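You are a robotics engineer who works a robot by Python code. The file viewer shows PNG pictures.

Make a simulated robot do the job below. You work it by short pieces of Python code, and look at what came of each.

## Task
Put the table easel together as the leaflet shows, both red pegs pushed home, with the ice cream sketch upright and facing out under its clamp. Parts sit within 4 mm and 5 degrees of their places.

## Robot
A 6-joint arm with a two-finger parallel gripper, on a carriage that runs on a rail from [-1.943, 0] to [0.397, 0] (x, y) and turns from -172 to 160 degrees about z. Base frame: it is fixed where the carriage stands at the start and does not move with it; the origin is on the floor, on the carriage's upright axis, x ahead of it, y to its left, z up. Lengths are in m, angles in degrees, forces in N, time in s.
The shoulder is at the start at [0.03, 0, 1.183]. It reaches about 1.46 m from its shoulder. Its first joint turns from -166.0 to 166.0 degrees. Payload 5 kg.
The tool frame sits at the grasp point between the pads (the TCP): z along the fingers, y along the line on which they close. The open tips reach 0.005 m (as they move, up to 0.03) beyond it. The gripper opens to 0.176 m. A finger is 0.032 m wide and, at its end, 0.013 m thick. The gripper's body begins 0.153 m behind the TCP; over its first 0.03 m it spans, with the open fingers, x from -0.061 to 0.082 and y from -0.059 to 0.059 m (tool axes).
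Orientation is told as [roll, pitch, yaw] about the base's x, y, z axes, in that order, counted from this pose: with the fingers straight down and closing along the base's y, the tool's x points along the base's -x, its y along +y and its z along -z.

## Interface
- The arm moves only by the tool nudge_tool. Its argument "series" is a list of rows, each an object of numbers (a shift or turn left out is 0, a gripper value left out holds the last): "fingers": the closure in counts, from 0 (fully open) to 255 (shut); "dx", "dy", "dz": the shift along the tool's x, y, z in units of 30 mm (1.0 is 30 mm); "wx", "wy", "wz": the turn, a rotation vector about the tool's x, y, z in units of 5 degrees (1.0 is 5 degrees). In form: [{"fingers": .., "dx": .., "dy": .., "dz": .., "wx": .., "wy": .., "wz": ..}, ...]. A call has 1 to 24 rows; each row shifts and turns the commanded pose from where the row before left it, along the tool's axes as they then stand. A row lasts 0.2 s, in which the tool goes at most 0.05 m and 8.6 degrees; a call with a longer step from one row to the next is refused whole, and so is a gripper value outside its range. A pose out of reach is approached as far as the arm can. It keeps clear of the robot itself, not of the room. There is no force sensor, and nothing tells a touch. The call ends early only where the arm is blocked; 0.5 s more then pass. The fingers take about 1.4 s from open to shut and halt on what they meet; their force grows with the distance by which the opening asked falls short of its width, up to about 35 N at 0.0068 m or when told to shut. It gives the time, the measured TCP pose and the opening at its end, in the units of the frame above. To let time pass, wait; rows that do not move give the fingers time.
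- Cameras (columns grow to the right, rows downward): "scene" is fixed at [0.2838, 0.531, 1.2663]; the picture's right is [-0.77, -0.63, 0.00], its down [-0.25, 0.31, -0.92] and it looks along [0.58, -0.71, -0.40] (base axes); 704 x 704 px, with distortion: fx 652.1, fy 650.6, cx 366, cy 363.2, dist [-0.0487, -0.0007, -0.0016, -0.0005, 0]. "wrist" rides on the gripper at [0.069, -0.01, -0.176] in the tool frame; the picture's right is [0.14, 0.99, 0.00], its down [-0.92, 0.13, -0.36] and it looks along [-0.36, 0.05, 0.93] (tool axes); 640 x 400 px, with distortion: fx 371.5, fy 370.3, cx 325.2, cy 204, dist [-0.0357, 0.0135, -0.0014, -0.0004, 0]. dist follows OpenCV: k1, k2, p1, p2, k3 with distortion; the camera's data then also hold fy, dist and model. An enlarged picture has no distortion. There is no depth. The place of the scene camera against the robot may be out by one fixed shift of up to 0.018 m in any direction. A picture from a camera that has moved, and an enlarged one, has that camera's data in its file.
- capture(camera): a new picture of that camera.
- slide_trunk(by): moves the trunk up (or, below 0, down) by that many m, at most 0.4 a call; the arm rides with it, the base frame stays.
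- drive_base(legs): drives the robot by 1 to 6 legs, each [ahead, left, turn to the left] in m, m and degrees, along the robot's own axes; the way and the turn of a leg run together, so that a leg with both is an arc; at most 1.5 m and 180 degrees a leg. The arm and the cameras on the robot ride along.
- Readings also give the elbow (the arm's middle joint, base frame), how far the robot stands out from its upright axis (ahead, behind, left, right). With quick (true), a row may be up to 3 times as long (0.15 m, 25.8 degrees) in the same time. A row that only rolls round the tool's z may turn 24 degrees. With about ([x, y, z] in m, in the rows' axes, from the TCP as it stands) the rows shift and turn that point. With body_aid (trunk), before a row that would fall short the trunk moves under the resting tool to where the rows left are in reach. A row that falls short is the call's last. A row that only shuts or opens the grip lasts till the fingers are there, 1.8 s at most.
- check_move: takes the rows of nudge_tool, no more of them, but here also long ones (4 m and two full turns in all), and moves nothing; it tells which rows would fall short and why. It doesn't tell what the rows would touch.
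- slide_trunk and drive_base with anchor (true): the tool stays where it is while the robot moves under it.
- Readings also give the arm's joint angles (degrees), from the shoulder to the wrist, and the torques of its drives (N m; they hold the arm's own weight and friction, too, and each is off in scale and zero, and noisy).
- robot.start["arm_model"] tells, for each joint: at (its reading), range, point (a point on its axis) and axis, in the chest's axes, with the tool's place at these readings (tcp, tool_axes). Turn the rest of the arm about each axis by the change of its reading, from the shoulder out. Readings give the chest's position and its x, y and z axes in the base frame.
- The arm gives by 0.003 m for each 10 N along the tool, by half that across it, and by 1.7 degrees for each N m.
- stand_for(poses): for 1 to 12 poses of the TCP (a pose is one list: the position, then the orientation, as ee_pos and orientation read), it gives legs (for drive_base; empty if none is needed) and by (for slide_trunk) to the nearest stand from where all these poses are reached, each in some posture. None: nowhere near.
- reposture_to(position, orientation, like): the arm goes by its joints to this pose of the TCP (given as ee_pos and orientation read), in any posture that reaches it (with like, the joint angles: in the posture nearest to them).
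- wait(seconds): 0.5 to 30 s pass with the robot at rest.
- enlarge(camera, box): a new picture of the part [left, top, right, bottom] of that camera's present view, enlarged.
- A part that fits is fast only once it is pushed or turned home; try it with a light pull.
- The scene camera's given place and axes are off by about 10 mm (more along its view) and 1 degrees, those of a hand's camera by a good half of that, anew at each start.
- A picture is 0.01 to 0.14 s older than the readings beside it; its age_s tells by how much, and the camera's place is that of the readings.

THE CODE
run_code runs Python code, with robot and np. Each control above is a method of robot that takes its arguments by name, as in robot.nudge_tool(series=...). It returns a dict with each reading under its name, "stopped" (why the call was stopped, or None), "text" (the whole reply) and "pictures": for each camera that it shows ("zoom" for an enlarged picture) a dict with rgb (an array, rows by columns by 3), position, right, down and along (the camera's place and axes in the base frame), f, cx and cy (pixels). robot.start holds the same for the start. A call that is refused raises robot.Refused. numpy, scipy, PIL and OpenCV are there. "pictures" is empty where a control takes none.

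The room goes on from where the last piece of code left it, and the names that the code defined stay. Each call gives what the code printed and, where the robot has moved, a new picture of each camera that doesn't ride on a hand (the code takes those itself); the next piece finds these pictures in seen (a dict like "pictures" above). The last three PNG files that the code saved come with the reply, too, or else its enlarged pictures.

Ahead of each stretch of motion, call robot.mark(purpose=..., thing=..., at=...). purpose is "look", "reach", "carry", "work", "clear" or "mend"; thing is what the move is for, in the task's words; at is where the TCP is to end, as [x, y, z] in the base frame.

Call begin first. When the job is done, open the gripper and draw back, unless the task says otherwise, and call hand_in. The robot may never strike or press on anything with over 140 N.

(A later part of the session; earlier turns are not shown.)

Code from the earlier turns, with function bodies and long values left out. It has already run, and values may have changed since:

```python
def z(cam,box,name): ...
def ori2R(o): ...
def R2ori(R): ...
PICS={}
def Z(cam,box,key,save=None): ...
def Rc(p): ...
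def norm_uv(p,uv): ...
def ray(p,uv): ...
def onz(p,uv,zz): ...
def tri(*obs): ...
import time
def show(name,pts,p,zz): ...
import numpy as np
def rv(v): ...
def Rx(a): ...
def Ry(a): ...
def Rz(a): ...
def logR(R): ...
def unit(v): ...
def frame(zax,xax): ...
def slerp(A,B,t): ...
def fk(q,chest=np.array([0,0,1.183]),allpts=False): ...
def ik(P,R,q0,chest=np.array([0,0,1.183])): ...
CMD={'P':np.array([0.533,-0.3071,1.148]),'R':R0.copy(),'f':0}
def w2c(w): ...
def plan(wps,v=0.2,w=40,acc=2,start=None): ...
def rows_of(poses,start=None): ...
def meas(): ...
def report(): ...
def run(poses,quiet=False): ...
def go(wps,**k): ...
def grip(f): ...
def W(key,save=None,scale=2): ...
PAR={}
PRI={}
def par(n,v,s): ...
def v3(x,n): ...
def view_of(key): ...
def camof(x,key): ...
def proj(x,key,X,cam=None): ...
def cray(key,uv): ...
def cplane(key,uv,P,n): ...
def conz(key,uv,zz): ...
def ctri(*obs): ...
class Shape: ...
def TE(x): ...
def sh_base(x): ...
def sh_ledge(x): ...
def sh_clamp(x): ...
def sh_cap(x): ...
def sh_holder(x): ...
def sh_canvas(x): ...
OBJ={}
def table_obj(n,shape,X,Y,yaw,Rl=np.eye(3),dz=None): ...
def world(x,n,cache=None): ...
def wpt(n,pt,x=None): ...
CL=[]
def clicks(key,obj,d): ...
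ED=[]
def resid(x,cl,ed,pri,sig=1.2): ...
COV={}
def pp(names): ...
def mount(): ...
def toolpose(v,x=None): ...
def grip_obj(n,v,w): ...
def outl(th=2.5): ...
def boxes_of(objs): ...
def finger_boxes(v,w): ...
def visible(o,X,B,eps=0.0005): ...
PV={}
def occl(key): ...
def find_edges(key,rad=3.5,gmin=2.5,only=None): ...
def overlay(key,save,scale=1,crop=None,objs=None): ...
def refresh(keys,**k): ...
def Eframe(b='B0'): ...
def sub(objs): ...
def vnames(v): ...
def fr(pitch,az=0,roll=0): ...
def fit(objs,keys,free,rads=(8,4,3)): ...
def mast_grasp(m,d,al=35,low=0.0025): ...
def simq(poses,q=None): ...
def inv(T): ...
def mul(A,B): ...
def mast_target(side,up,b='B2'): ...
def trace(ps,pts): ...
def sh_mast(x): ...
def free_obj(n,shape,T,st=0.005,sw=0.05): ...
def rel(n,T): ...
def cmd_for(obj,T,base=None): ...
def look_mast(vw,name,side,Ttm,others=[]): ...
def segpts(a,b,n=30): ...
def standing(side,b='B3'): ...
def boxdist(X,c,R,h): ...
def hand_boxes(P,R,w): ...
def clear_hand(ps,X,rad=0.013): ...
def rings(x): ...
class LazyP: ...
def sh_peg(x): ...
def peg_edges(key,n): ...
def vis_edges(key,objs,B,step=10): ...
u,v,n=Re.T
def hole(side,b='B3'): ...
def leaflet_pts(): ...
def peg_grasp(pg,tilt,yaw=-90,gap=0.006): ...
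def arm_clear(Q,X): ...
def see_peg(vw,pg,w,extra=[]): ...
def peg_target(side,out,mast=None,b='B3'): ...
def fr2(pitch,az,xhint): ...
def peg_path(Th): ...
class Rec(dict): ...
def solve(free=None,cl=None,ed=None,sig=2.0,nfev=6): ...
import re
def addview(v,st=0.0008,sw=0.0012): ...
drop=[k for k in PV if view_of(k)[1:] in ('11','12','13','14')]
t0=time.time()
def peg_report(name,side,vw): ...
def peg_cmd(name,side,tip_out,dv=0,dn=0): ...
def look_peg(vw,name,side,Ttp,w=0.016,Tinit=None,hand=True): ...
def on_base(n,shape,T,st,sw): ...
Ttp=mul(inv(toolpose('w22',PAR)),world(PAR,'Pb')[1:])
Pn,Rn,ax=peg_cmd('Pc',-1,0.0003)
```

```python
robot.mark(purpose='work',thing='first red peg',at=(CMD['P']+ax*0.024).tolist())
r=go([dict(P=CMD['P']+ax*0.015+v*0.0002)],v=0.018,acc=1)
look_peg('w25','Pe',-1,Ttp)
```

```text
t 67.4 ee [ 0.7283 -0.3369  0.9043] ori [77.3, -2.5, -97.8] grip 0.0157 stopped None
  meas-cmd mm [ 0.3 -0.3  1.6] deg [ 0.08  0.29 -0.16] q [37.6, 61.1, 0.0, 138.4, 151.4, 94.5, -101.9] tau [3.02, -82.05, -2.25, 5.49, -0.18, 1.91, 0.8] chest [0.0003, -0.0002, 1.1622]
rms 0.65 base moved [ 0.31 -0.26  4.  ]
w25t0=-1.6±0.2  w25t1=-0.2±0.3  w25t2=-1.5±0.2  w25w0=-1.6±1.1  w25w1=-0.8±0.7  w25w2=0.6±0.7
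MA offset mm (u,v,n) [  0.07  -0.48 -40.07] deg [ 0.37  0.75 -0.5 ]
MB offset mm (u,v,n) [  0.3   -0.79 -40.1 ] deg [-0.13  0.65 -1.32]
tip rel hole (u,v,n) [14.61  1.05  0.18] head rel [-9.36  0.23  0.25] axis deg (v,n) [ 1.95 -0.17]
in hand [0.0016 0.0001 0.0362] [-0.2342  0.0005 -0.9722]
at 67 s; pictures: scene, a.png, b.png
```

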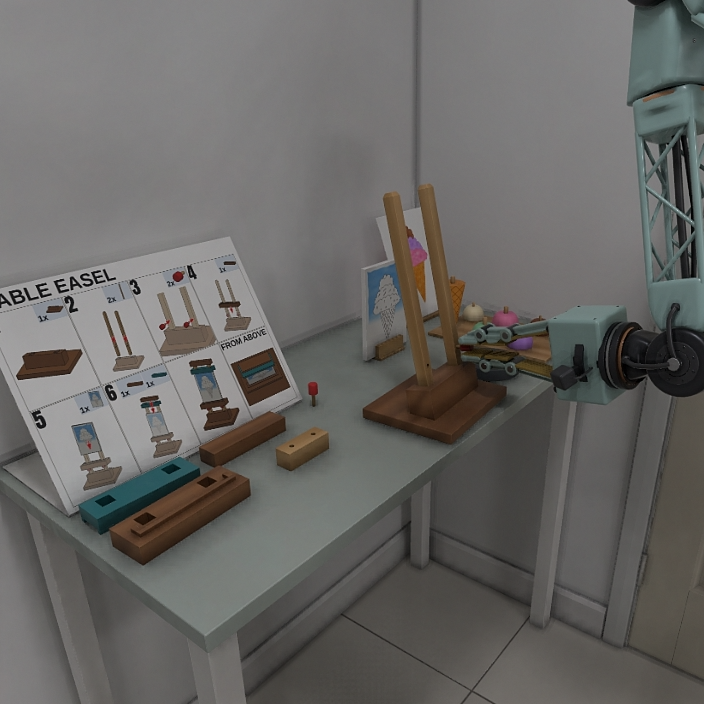

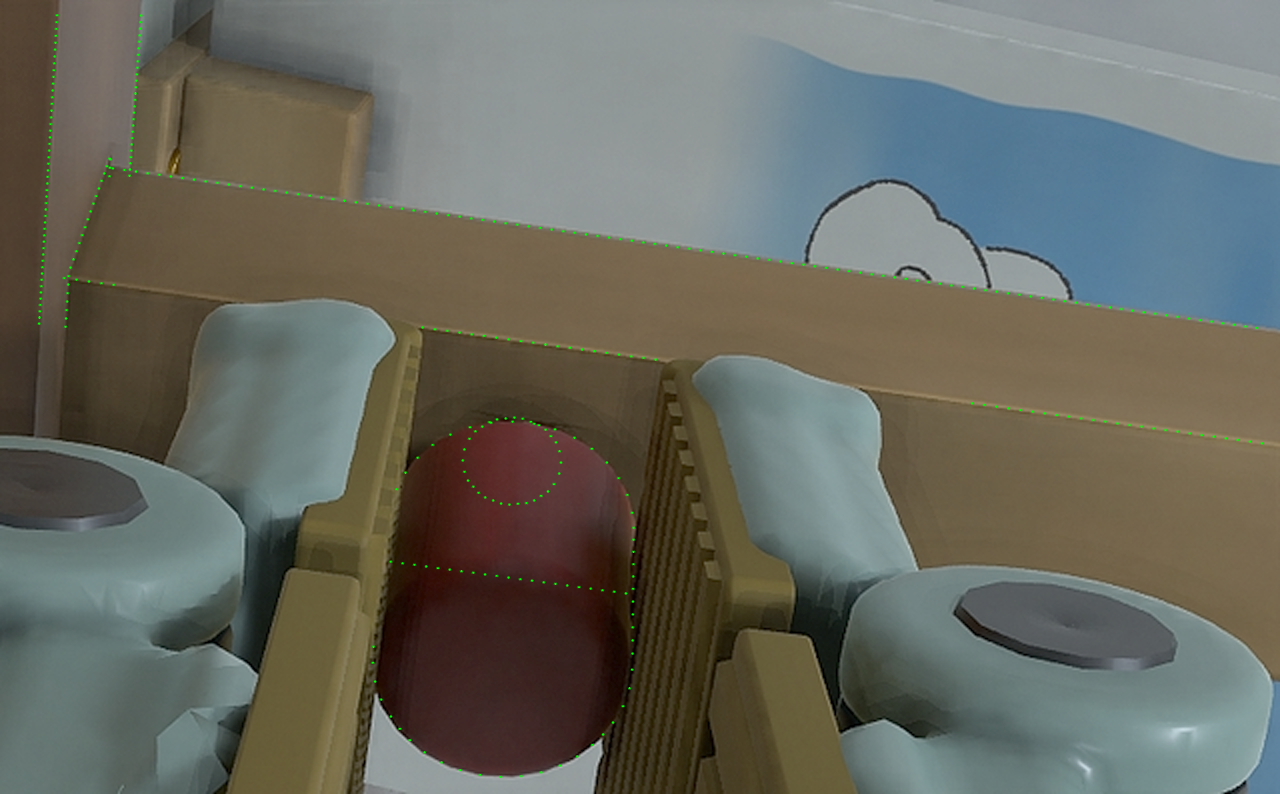

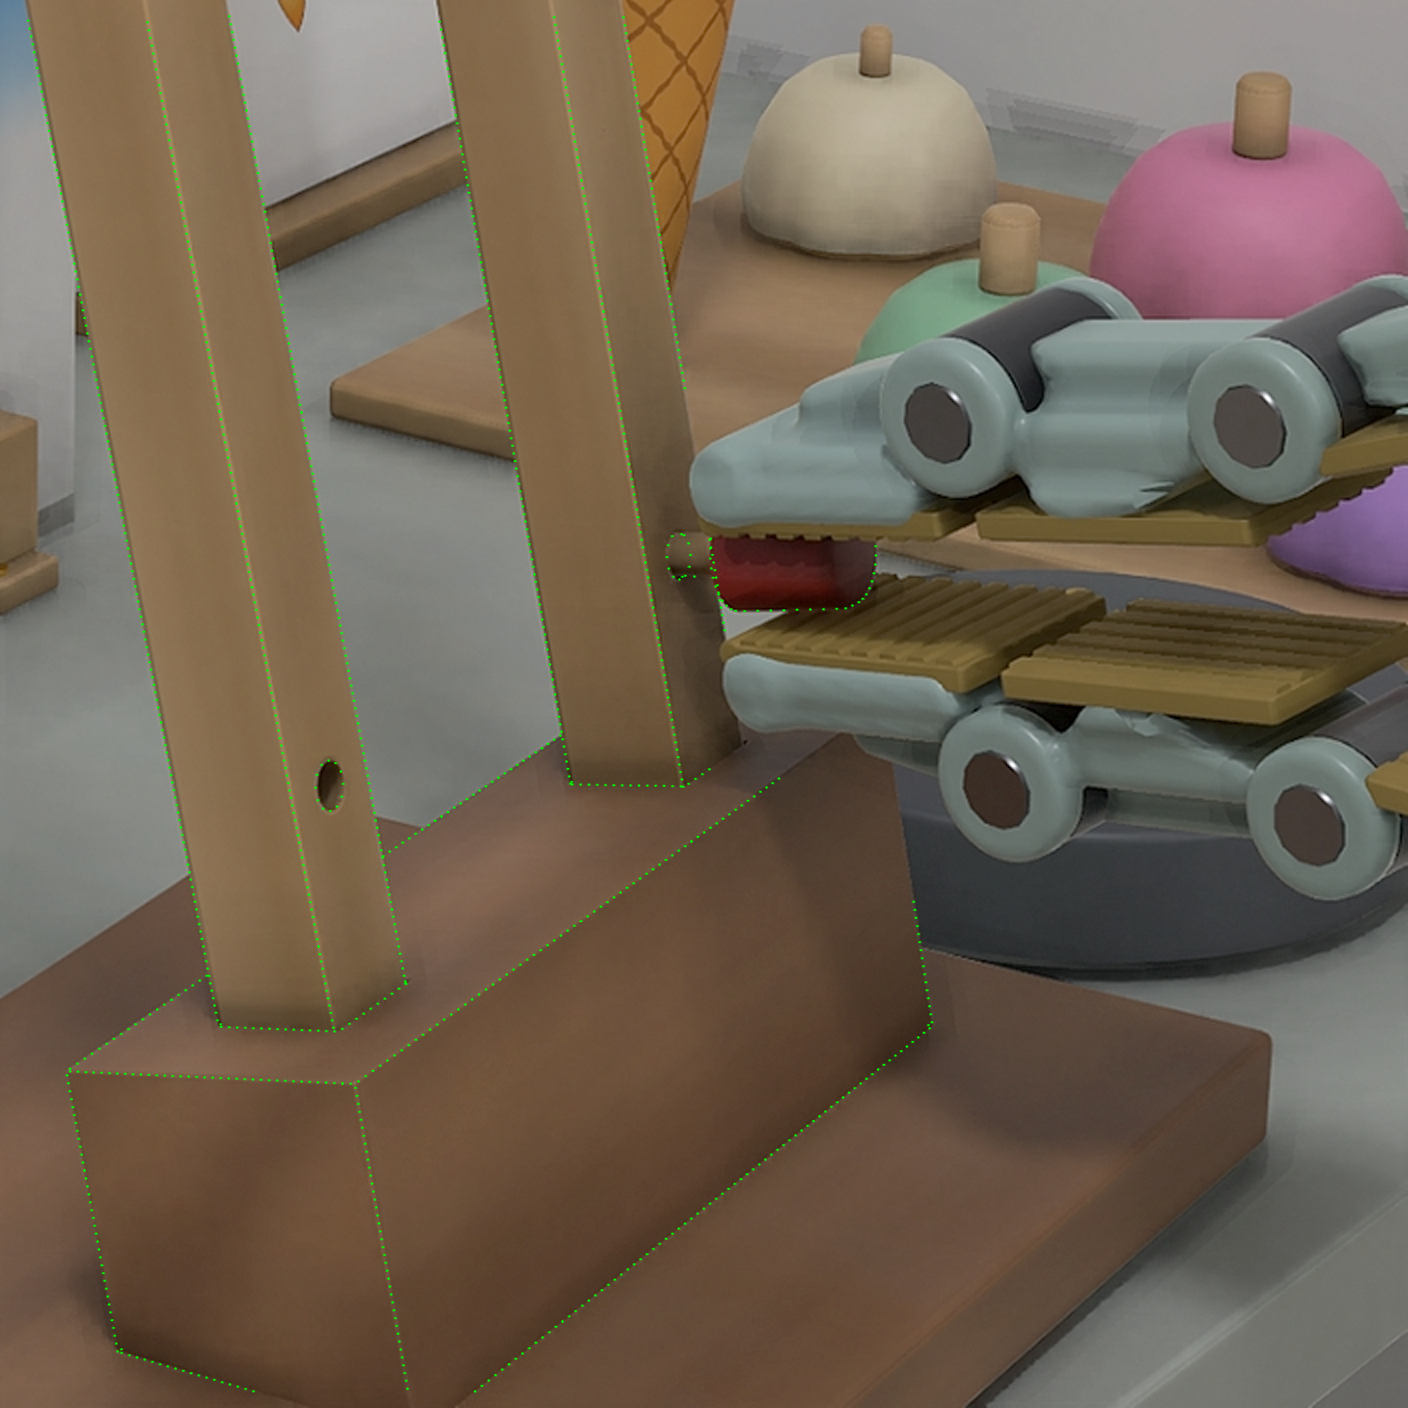

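```python
def hand_obj(n,shape,vw,T,st=0.001,sw=0.006):
    for i in range(3): par(f'{n}t{i}',0,st);par(f'{n}w{i}',0,sw)
    OBJ[n]=(shape,lambda x:mul(toolpose(vw,x),(T[0]+T[1]@v3(x,n+'t'),T[1]@rv(v3(x,n+'w')))))
def look_peg(vw,name,side,Ttp,w=0.016,sw=0.006,extra=[]):
    sv='s'+vw[1:]
    if vw not in PICS: W(vw);addview(vw)
    Z('scene',[400,300,518,418] if side<0 else [380,320,498,438],sv+'_p');Z('wrist',[270,125,410,212],vw+'_p');Z('wrist',[150,0,470,200] if side<0 else [150,60,470,260],vw+'_b');Z('wrist',[400,0,640,220] if side<0 else [400,120,640,340],vw+'_c')
    Z('scene',[360,175,480,295],sv+'_t');Z('scene',[350,320,520,460],sv+'_b')
    hand_obj(name,sh_peg,vw,Ttp,sw=sw);PRI[name+'w2']=(0,1e-4)
    ks=[sv+'_p',vw+'_p',vw+'_b',vw+'_c',sv+'_t',sv+'_b'];ob=['B3','MA','MB',name]
    for k in ks: PV[k]=(ob,[],(vw,w))
    old=[PAR[k] for k in ('B3x','B3y','B3a')]
    for rad in (12,8,5,3,3):
        refresh(ks,rad=rad);e=solve(vnames(vw)+vnames(name)+vnames('MA')+vnames('MB')+['B3x','B3y','B3a'],cl=[],ed=[e for e in ED if e[0] in ks])
    print('rms',round(e,2),'base moved',np.round(1000*(np.array([PAR[k] for k in ('B3x','B3y','B3a')])-old),2));pp(vnames(vw))
    peg_report(name,side,vw);overlay(vw+'_p','a.png',2);overlay(sv+'_p','b.png',2)
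r=go([dict(P=CMD['P']+ax*0.0108-v*0.0002)],v=0.015,acc=1)
look_peg('w26','Pf',-1,Ttp)
```

```text
t 68.6 ee [ 0.7361 -0.3377  0.9017] ori [77.3, -2.5, -97.8] grip 0.0157 stopped None
  meas-cmd mm [-2.4 -1.6  1.3] deg [ 0.08  0.29 -0.16] q [37.0, 61.2, 0.0, 137.5, 152.0, 93.8, -101.3] tau [4.31, -81.33, 0.25, 4.04, 0.35, 1.23, 0.79] chest [0.0001, -0.0001, 1.1623]
rms 0.76 base moved [ 0.03 -0.    0.17]
w26t0=-0.5±0.2  w26t1=-0.7±0.2  w26t2=-1.1±0.2  w26w0=-1.5±1.1  w26w1=-0.0±0.7  w26w2=0.2±0.7
MA offset mm (u,v,n) [ -0.11  -0.33 -40.04] deg [ 0.52  0.69 -0.77]
MB offset mm (u,v,n) [  0.35  -0.88 -40.12] deg [-0.12  0.65 -1.34]
tip rel hole (u,v,n) [24.38 -0.05 -0.05] head rel [ 0.39 -0.45 -0.05] axis deg (v,n) [0.95 0.01]
in hand [0.0017 0.0001 0.0357] [-0.2138 -0.0025 -0.9769]
at 69 s; pictures: scene, a.png, b.png
```

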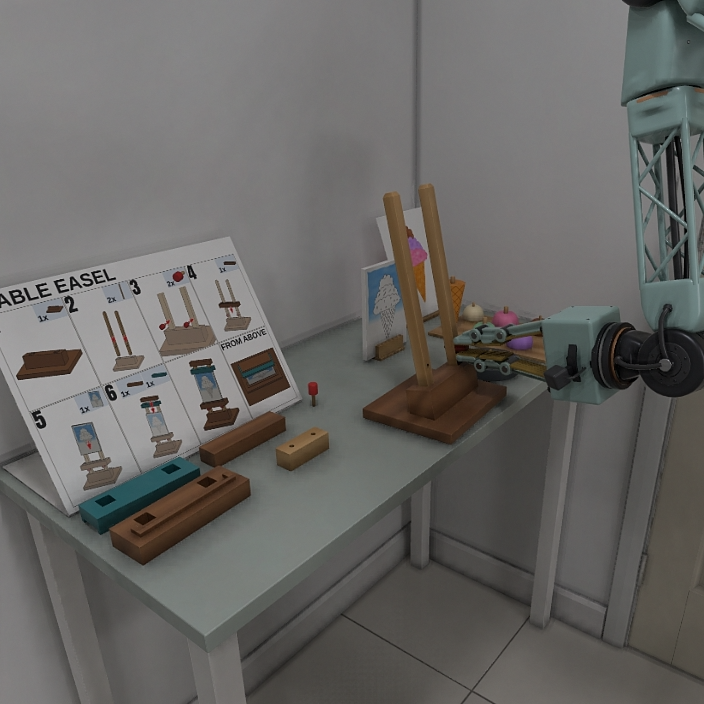

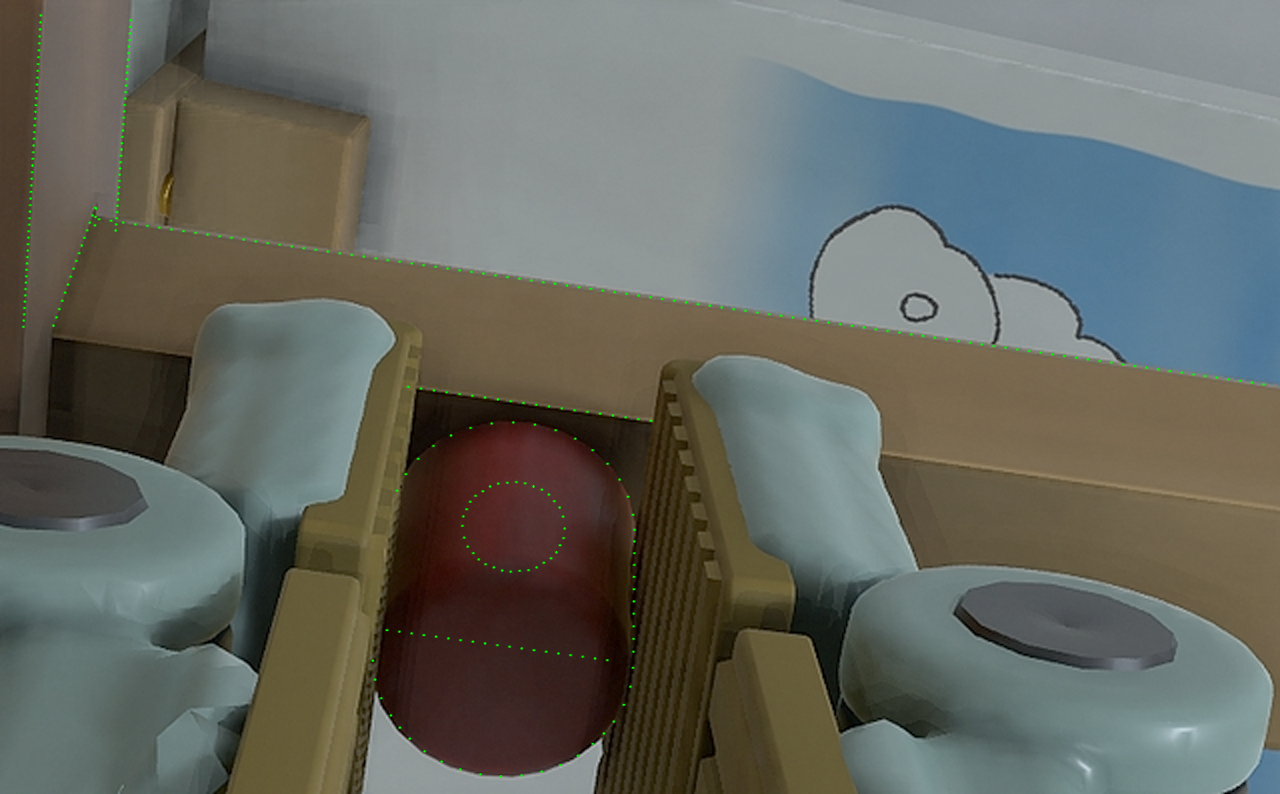

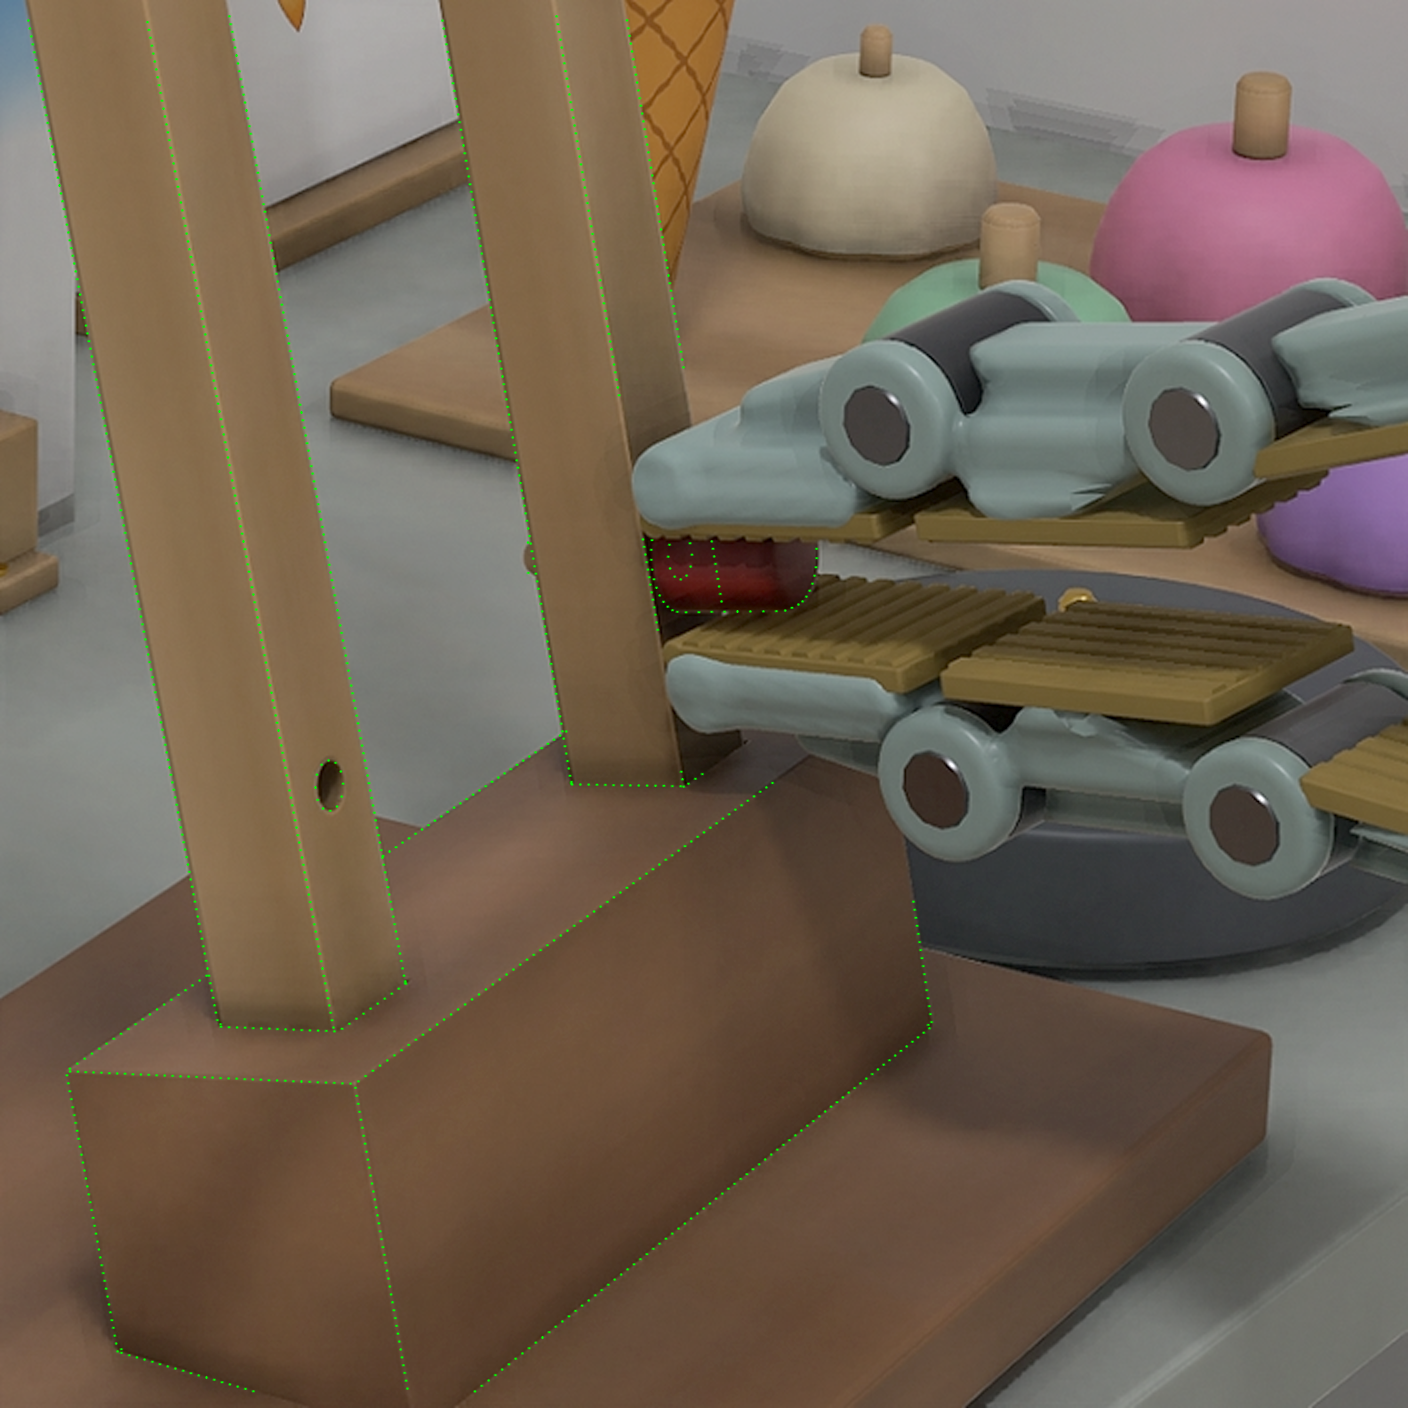

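```python
Phome=CMD['P'].copy()
r=go([dict(P=CMD['P']-ax*0.0042)],v=0.015,acc=0)
look_peg('w27','Pg',-1,Ttp)
```

```text
t 69.3 ee [ 0.7338 -0.3376  0.9033] ori [77.3, -2.5, -97.7] grip 0.0157 stopped None
  meas-cmd mm [-0.6 -1.2  2. ] deg [ 0.08  0.29 -0.06] q [37.3, 61.1, 0.0, 137.8, 151.7, 93.9, -101.5] tau [3.1, -80.77, -1.14, 4.78, 0.17, 1.59, 0.9] chest [0.0001, -0.0003, 1.1622]
rms 0.7 base moved [-0.02  0.02 -0.05]
w27t0=-0.3±0.2  w27t1=0.4±0.2  w27t2=-1.0±0.2  w27w0=-0.5±1.1  w27w1=-0.6±0.7  w27w2=-0.1±0.7
MA offset mm (u,v,n) [ -0.18  -0.22 -40.05] deg [ 0.64  0.76 -0.59]
MB offset mm (u,v,n) [  0.34  -0.85 -40.11] deg [-0.12  0.65 -1.26]
tip rel hole (u,v,n) [21.27  0.12  0.11] head rel [-2.71 -0.44  0.09] axis deg (v,n) [1.34 0.04]
in hand [0.0017 0.0001 0.0357] [-0.2217 -0.002  -0.9751]
at 69 s; pictures: scene, a.png, b.png
```

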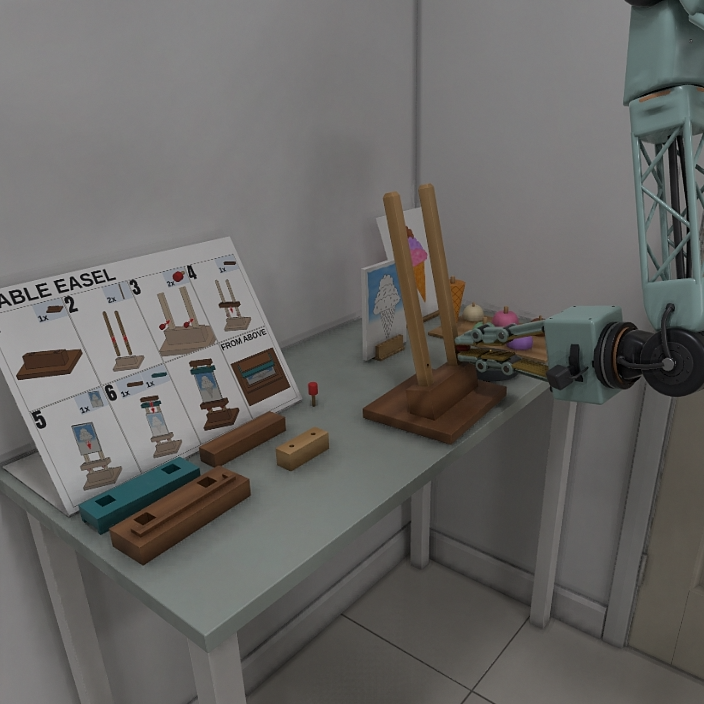

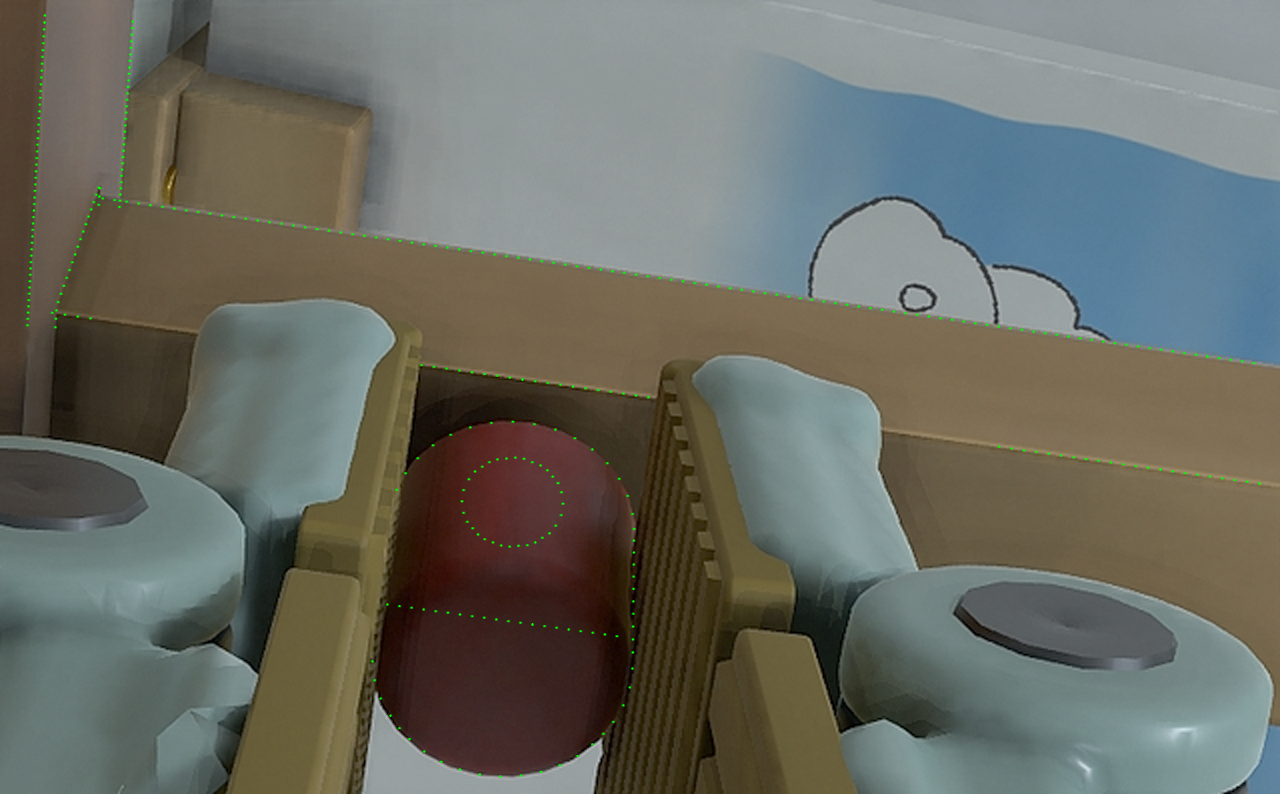

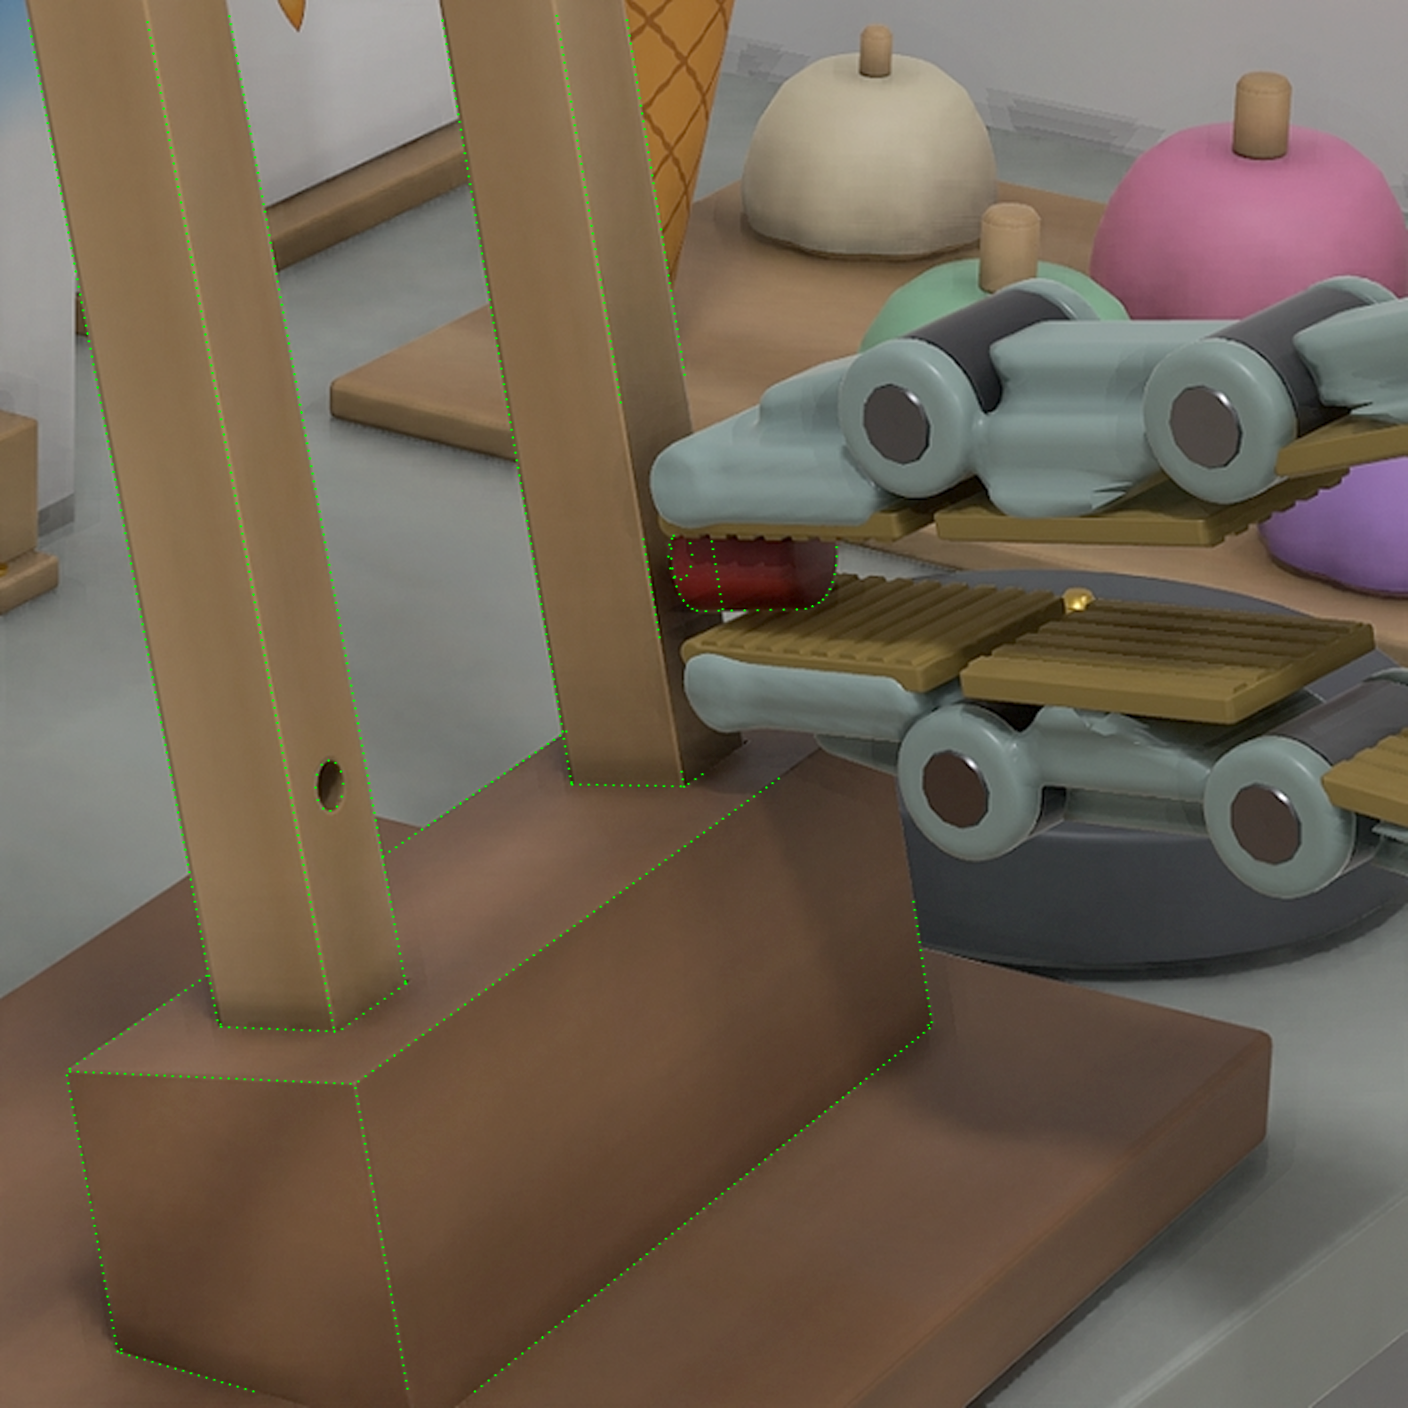

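```python
r=go([dict(P=Phome+ax*0.003)],v=0.012,acc=0)
look_peg('w28','Ph',-1,Ttp)
```

```text
t 70.4 ee [ 0.7396 -0.3371  0.9018] ori [77.3, -2.4, -97.9] grip 0.0157 stopped None
  meas-cmd mm [-1.8 -1.2  2.1] deg [ 0.18  0.27 -0.26] q [36.8, 61.2, 0.0, 137.2, 152.3, 93.7, -101.1] tau [2.08, -79.46, -1.17, 2.65, 0.12, 1.07, 0.79] chest [-0.0001, -0.0003, 1.1623]
rms 0.73 base moved [ 1.57 -0.61 14.07]
w28t0=0.1±0.2  w28t1=-0.6±0.2  w28t2=-0.9±0.2  w28w0=-1.0±1.1  w28w1=-0.3±0.7  w28w2=0.6±0.7
MA offset mm (u,v,n) [ -0.32  -0.33 -40.05] deg [ 0.32  0.88 -0.93]
MB offset mm (u,v,n) [  0.31  -0.92 -40.19] deg [-0.1   0.67 -1.43]
tip rel hole (u,v,n) [24.51 -0.11 -0.08] head rel [ 0.52 -0.26 -0.2 ] axis deg (v,n) [0.36 0.28]
in hand [0.0017 0.0001 0.0357] [-0.2138 -0.0031 -0.9769]
at 70 s; pictures: scene, a.png, b.png
```

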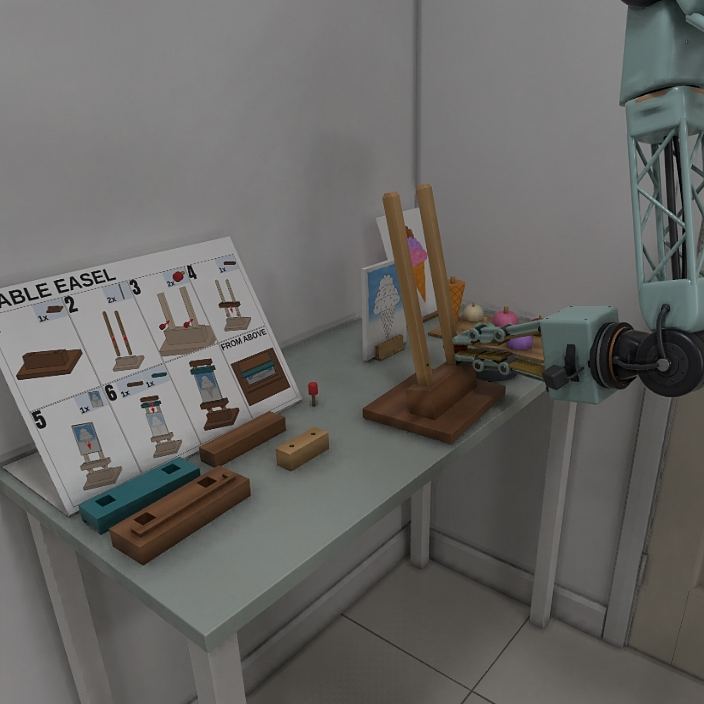

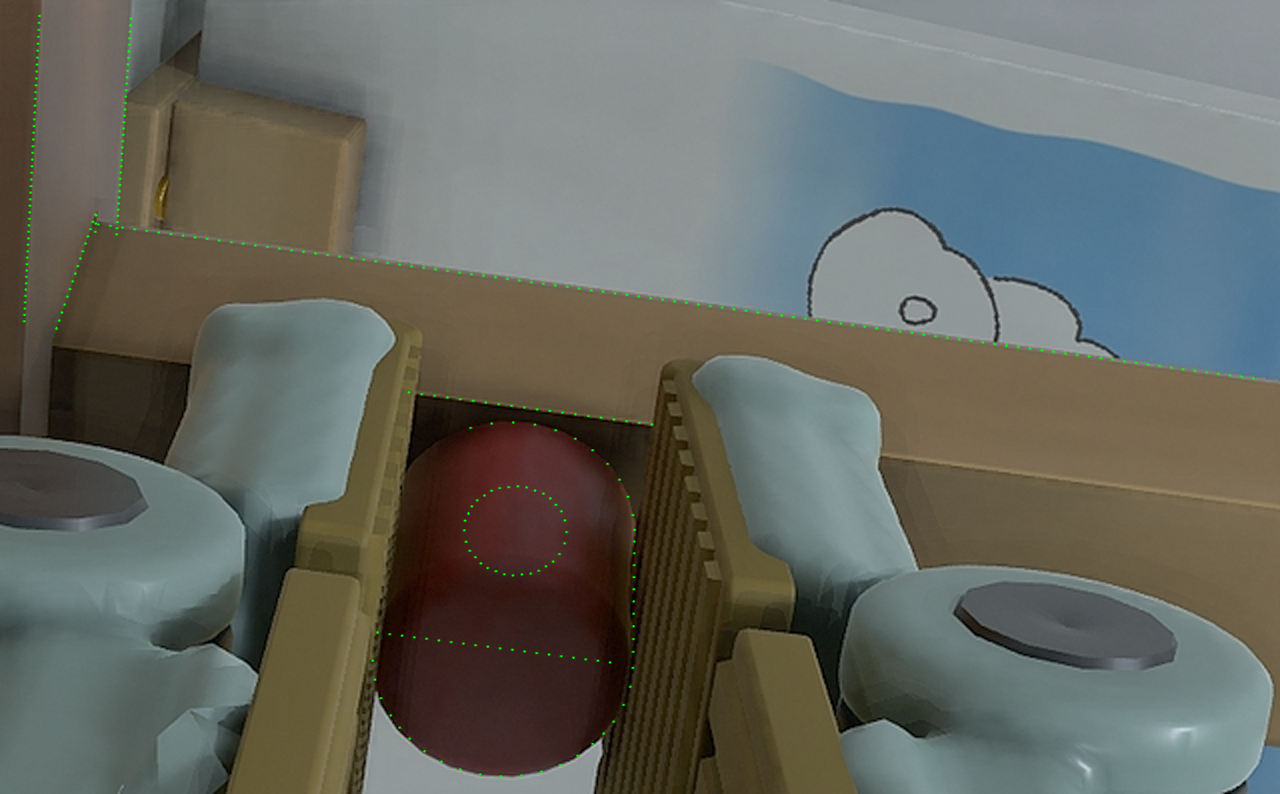

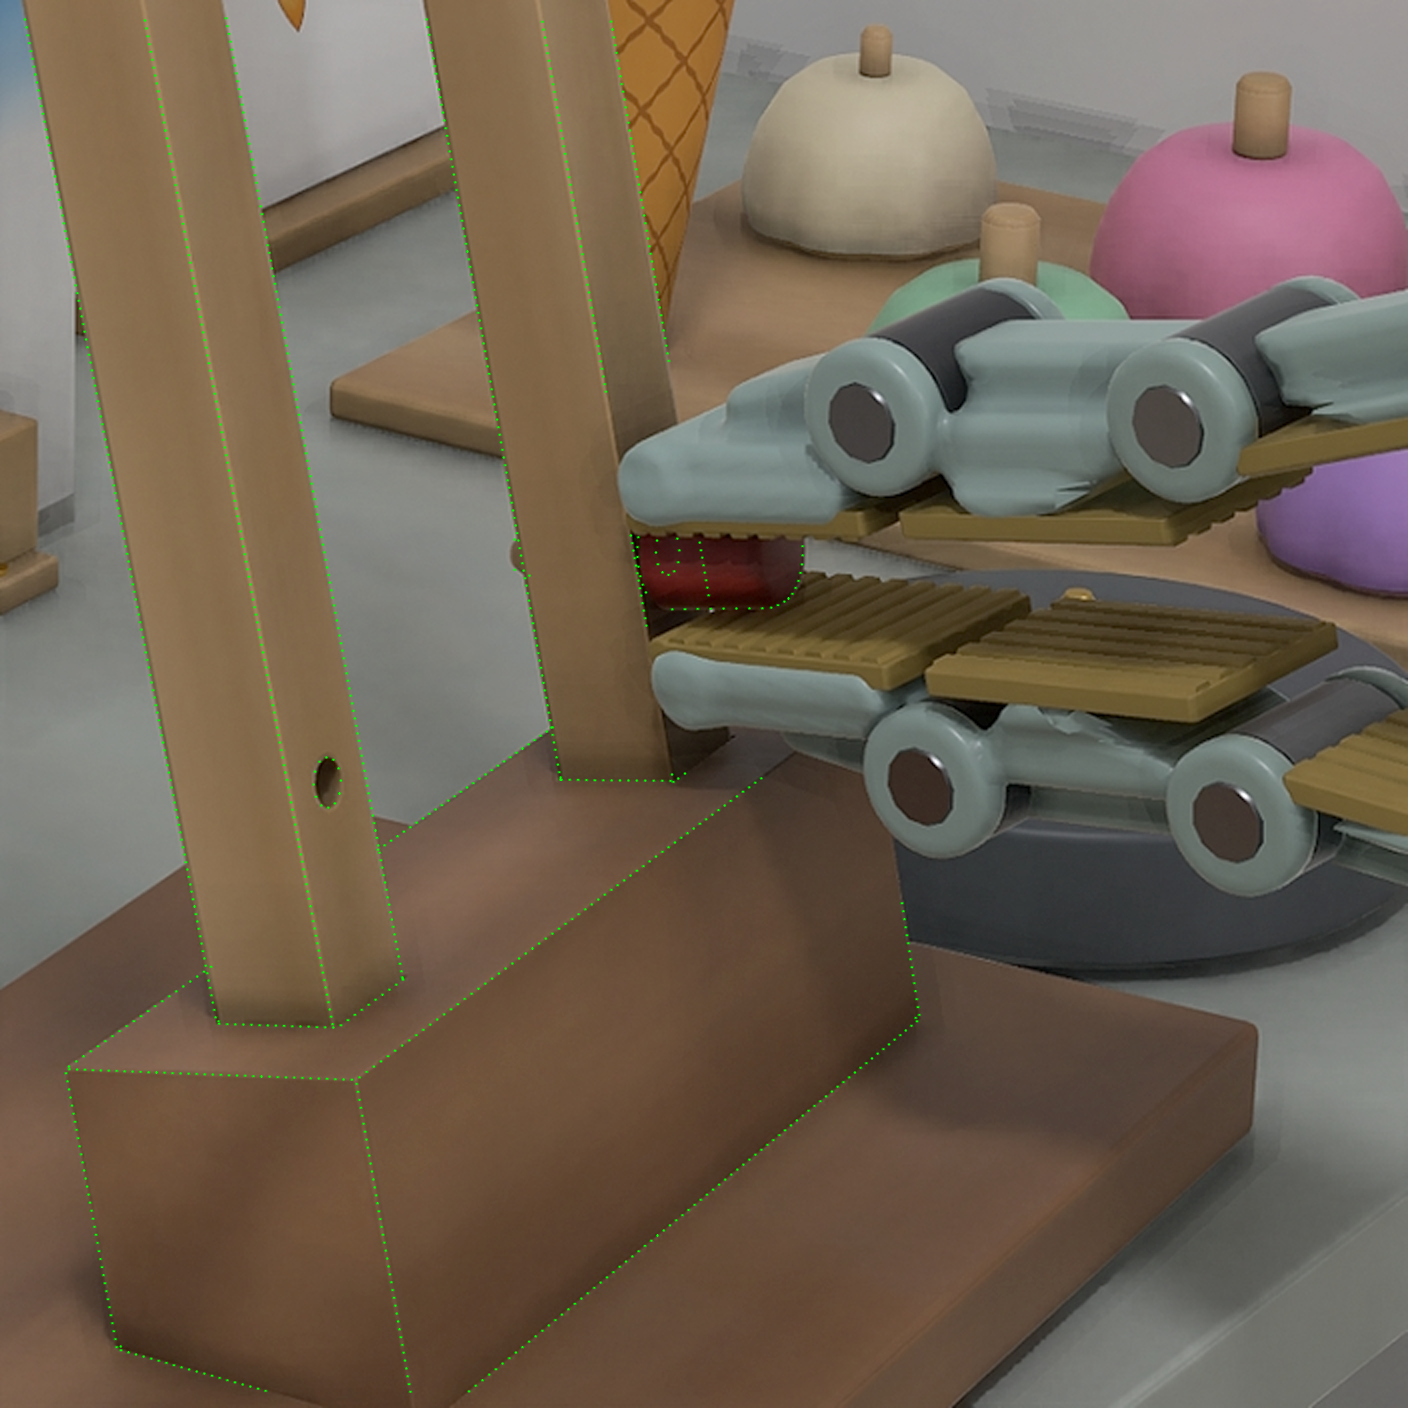

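```python
Phome=CMD['P'].copy()
r=go([dict(P=CMD['P']-ax*0.004)],v=0.015,acc=0)
look_peg('w29','Pi',-1,Ttp)
```

```text
t 71.2 ee [ 0.7379 -0.3384  0.901 ] ori [77.2, -2.4, -97.8] grip 0.0157 stopped None
  meas-cmd mm [ 0.3 -2.2  0.4] deg [ 0.2   0.37 -0.16] q [36.9, 61.2, 0.0, 137.4, 152.1, 93.8, -101.3] tau [0.47, -80.0, 1.19, 4.29, 0.16, 1.62, 0.7] chest [0.0002, -0.0003, 1.1622]
rms 0.73 base moved [ 0.03 -0.07 -0.11]
w29t0=-1.4±0.2  w29t1=-0.4±0.2  w29t2=-1.3±0.2  w29w0=-0.7±1.1  w29w1=-0.2±0.7  w29w2=-0.9±0.7
MA offset mm (u,v,n) [ -0.11  -0.63 -40.15] deg [-0.17  0.79 -0.75]
MB offset mm (u,v,n) [  0.33  -0.92 -40.11] deg [-0.07  0.68 -1.42]
tip rel hole (u,v,n) [22.82  0.27 -0.31] head rel [-1.16 -0.03 -0.36] axis deg (v,n) [0.73 0.1 ]
in hand [0.0017 0.0001 0.0359] [-0.2239 -0.002  -0.9746]
at 71 s; pictures: scene, a.png, b.png
```

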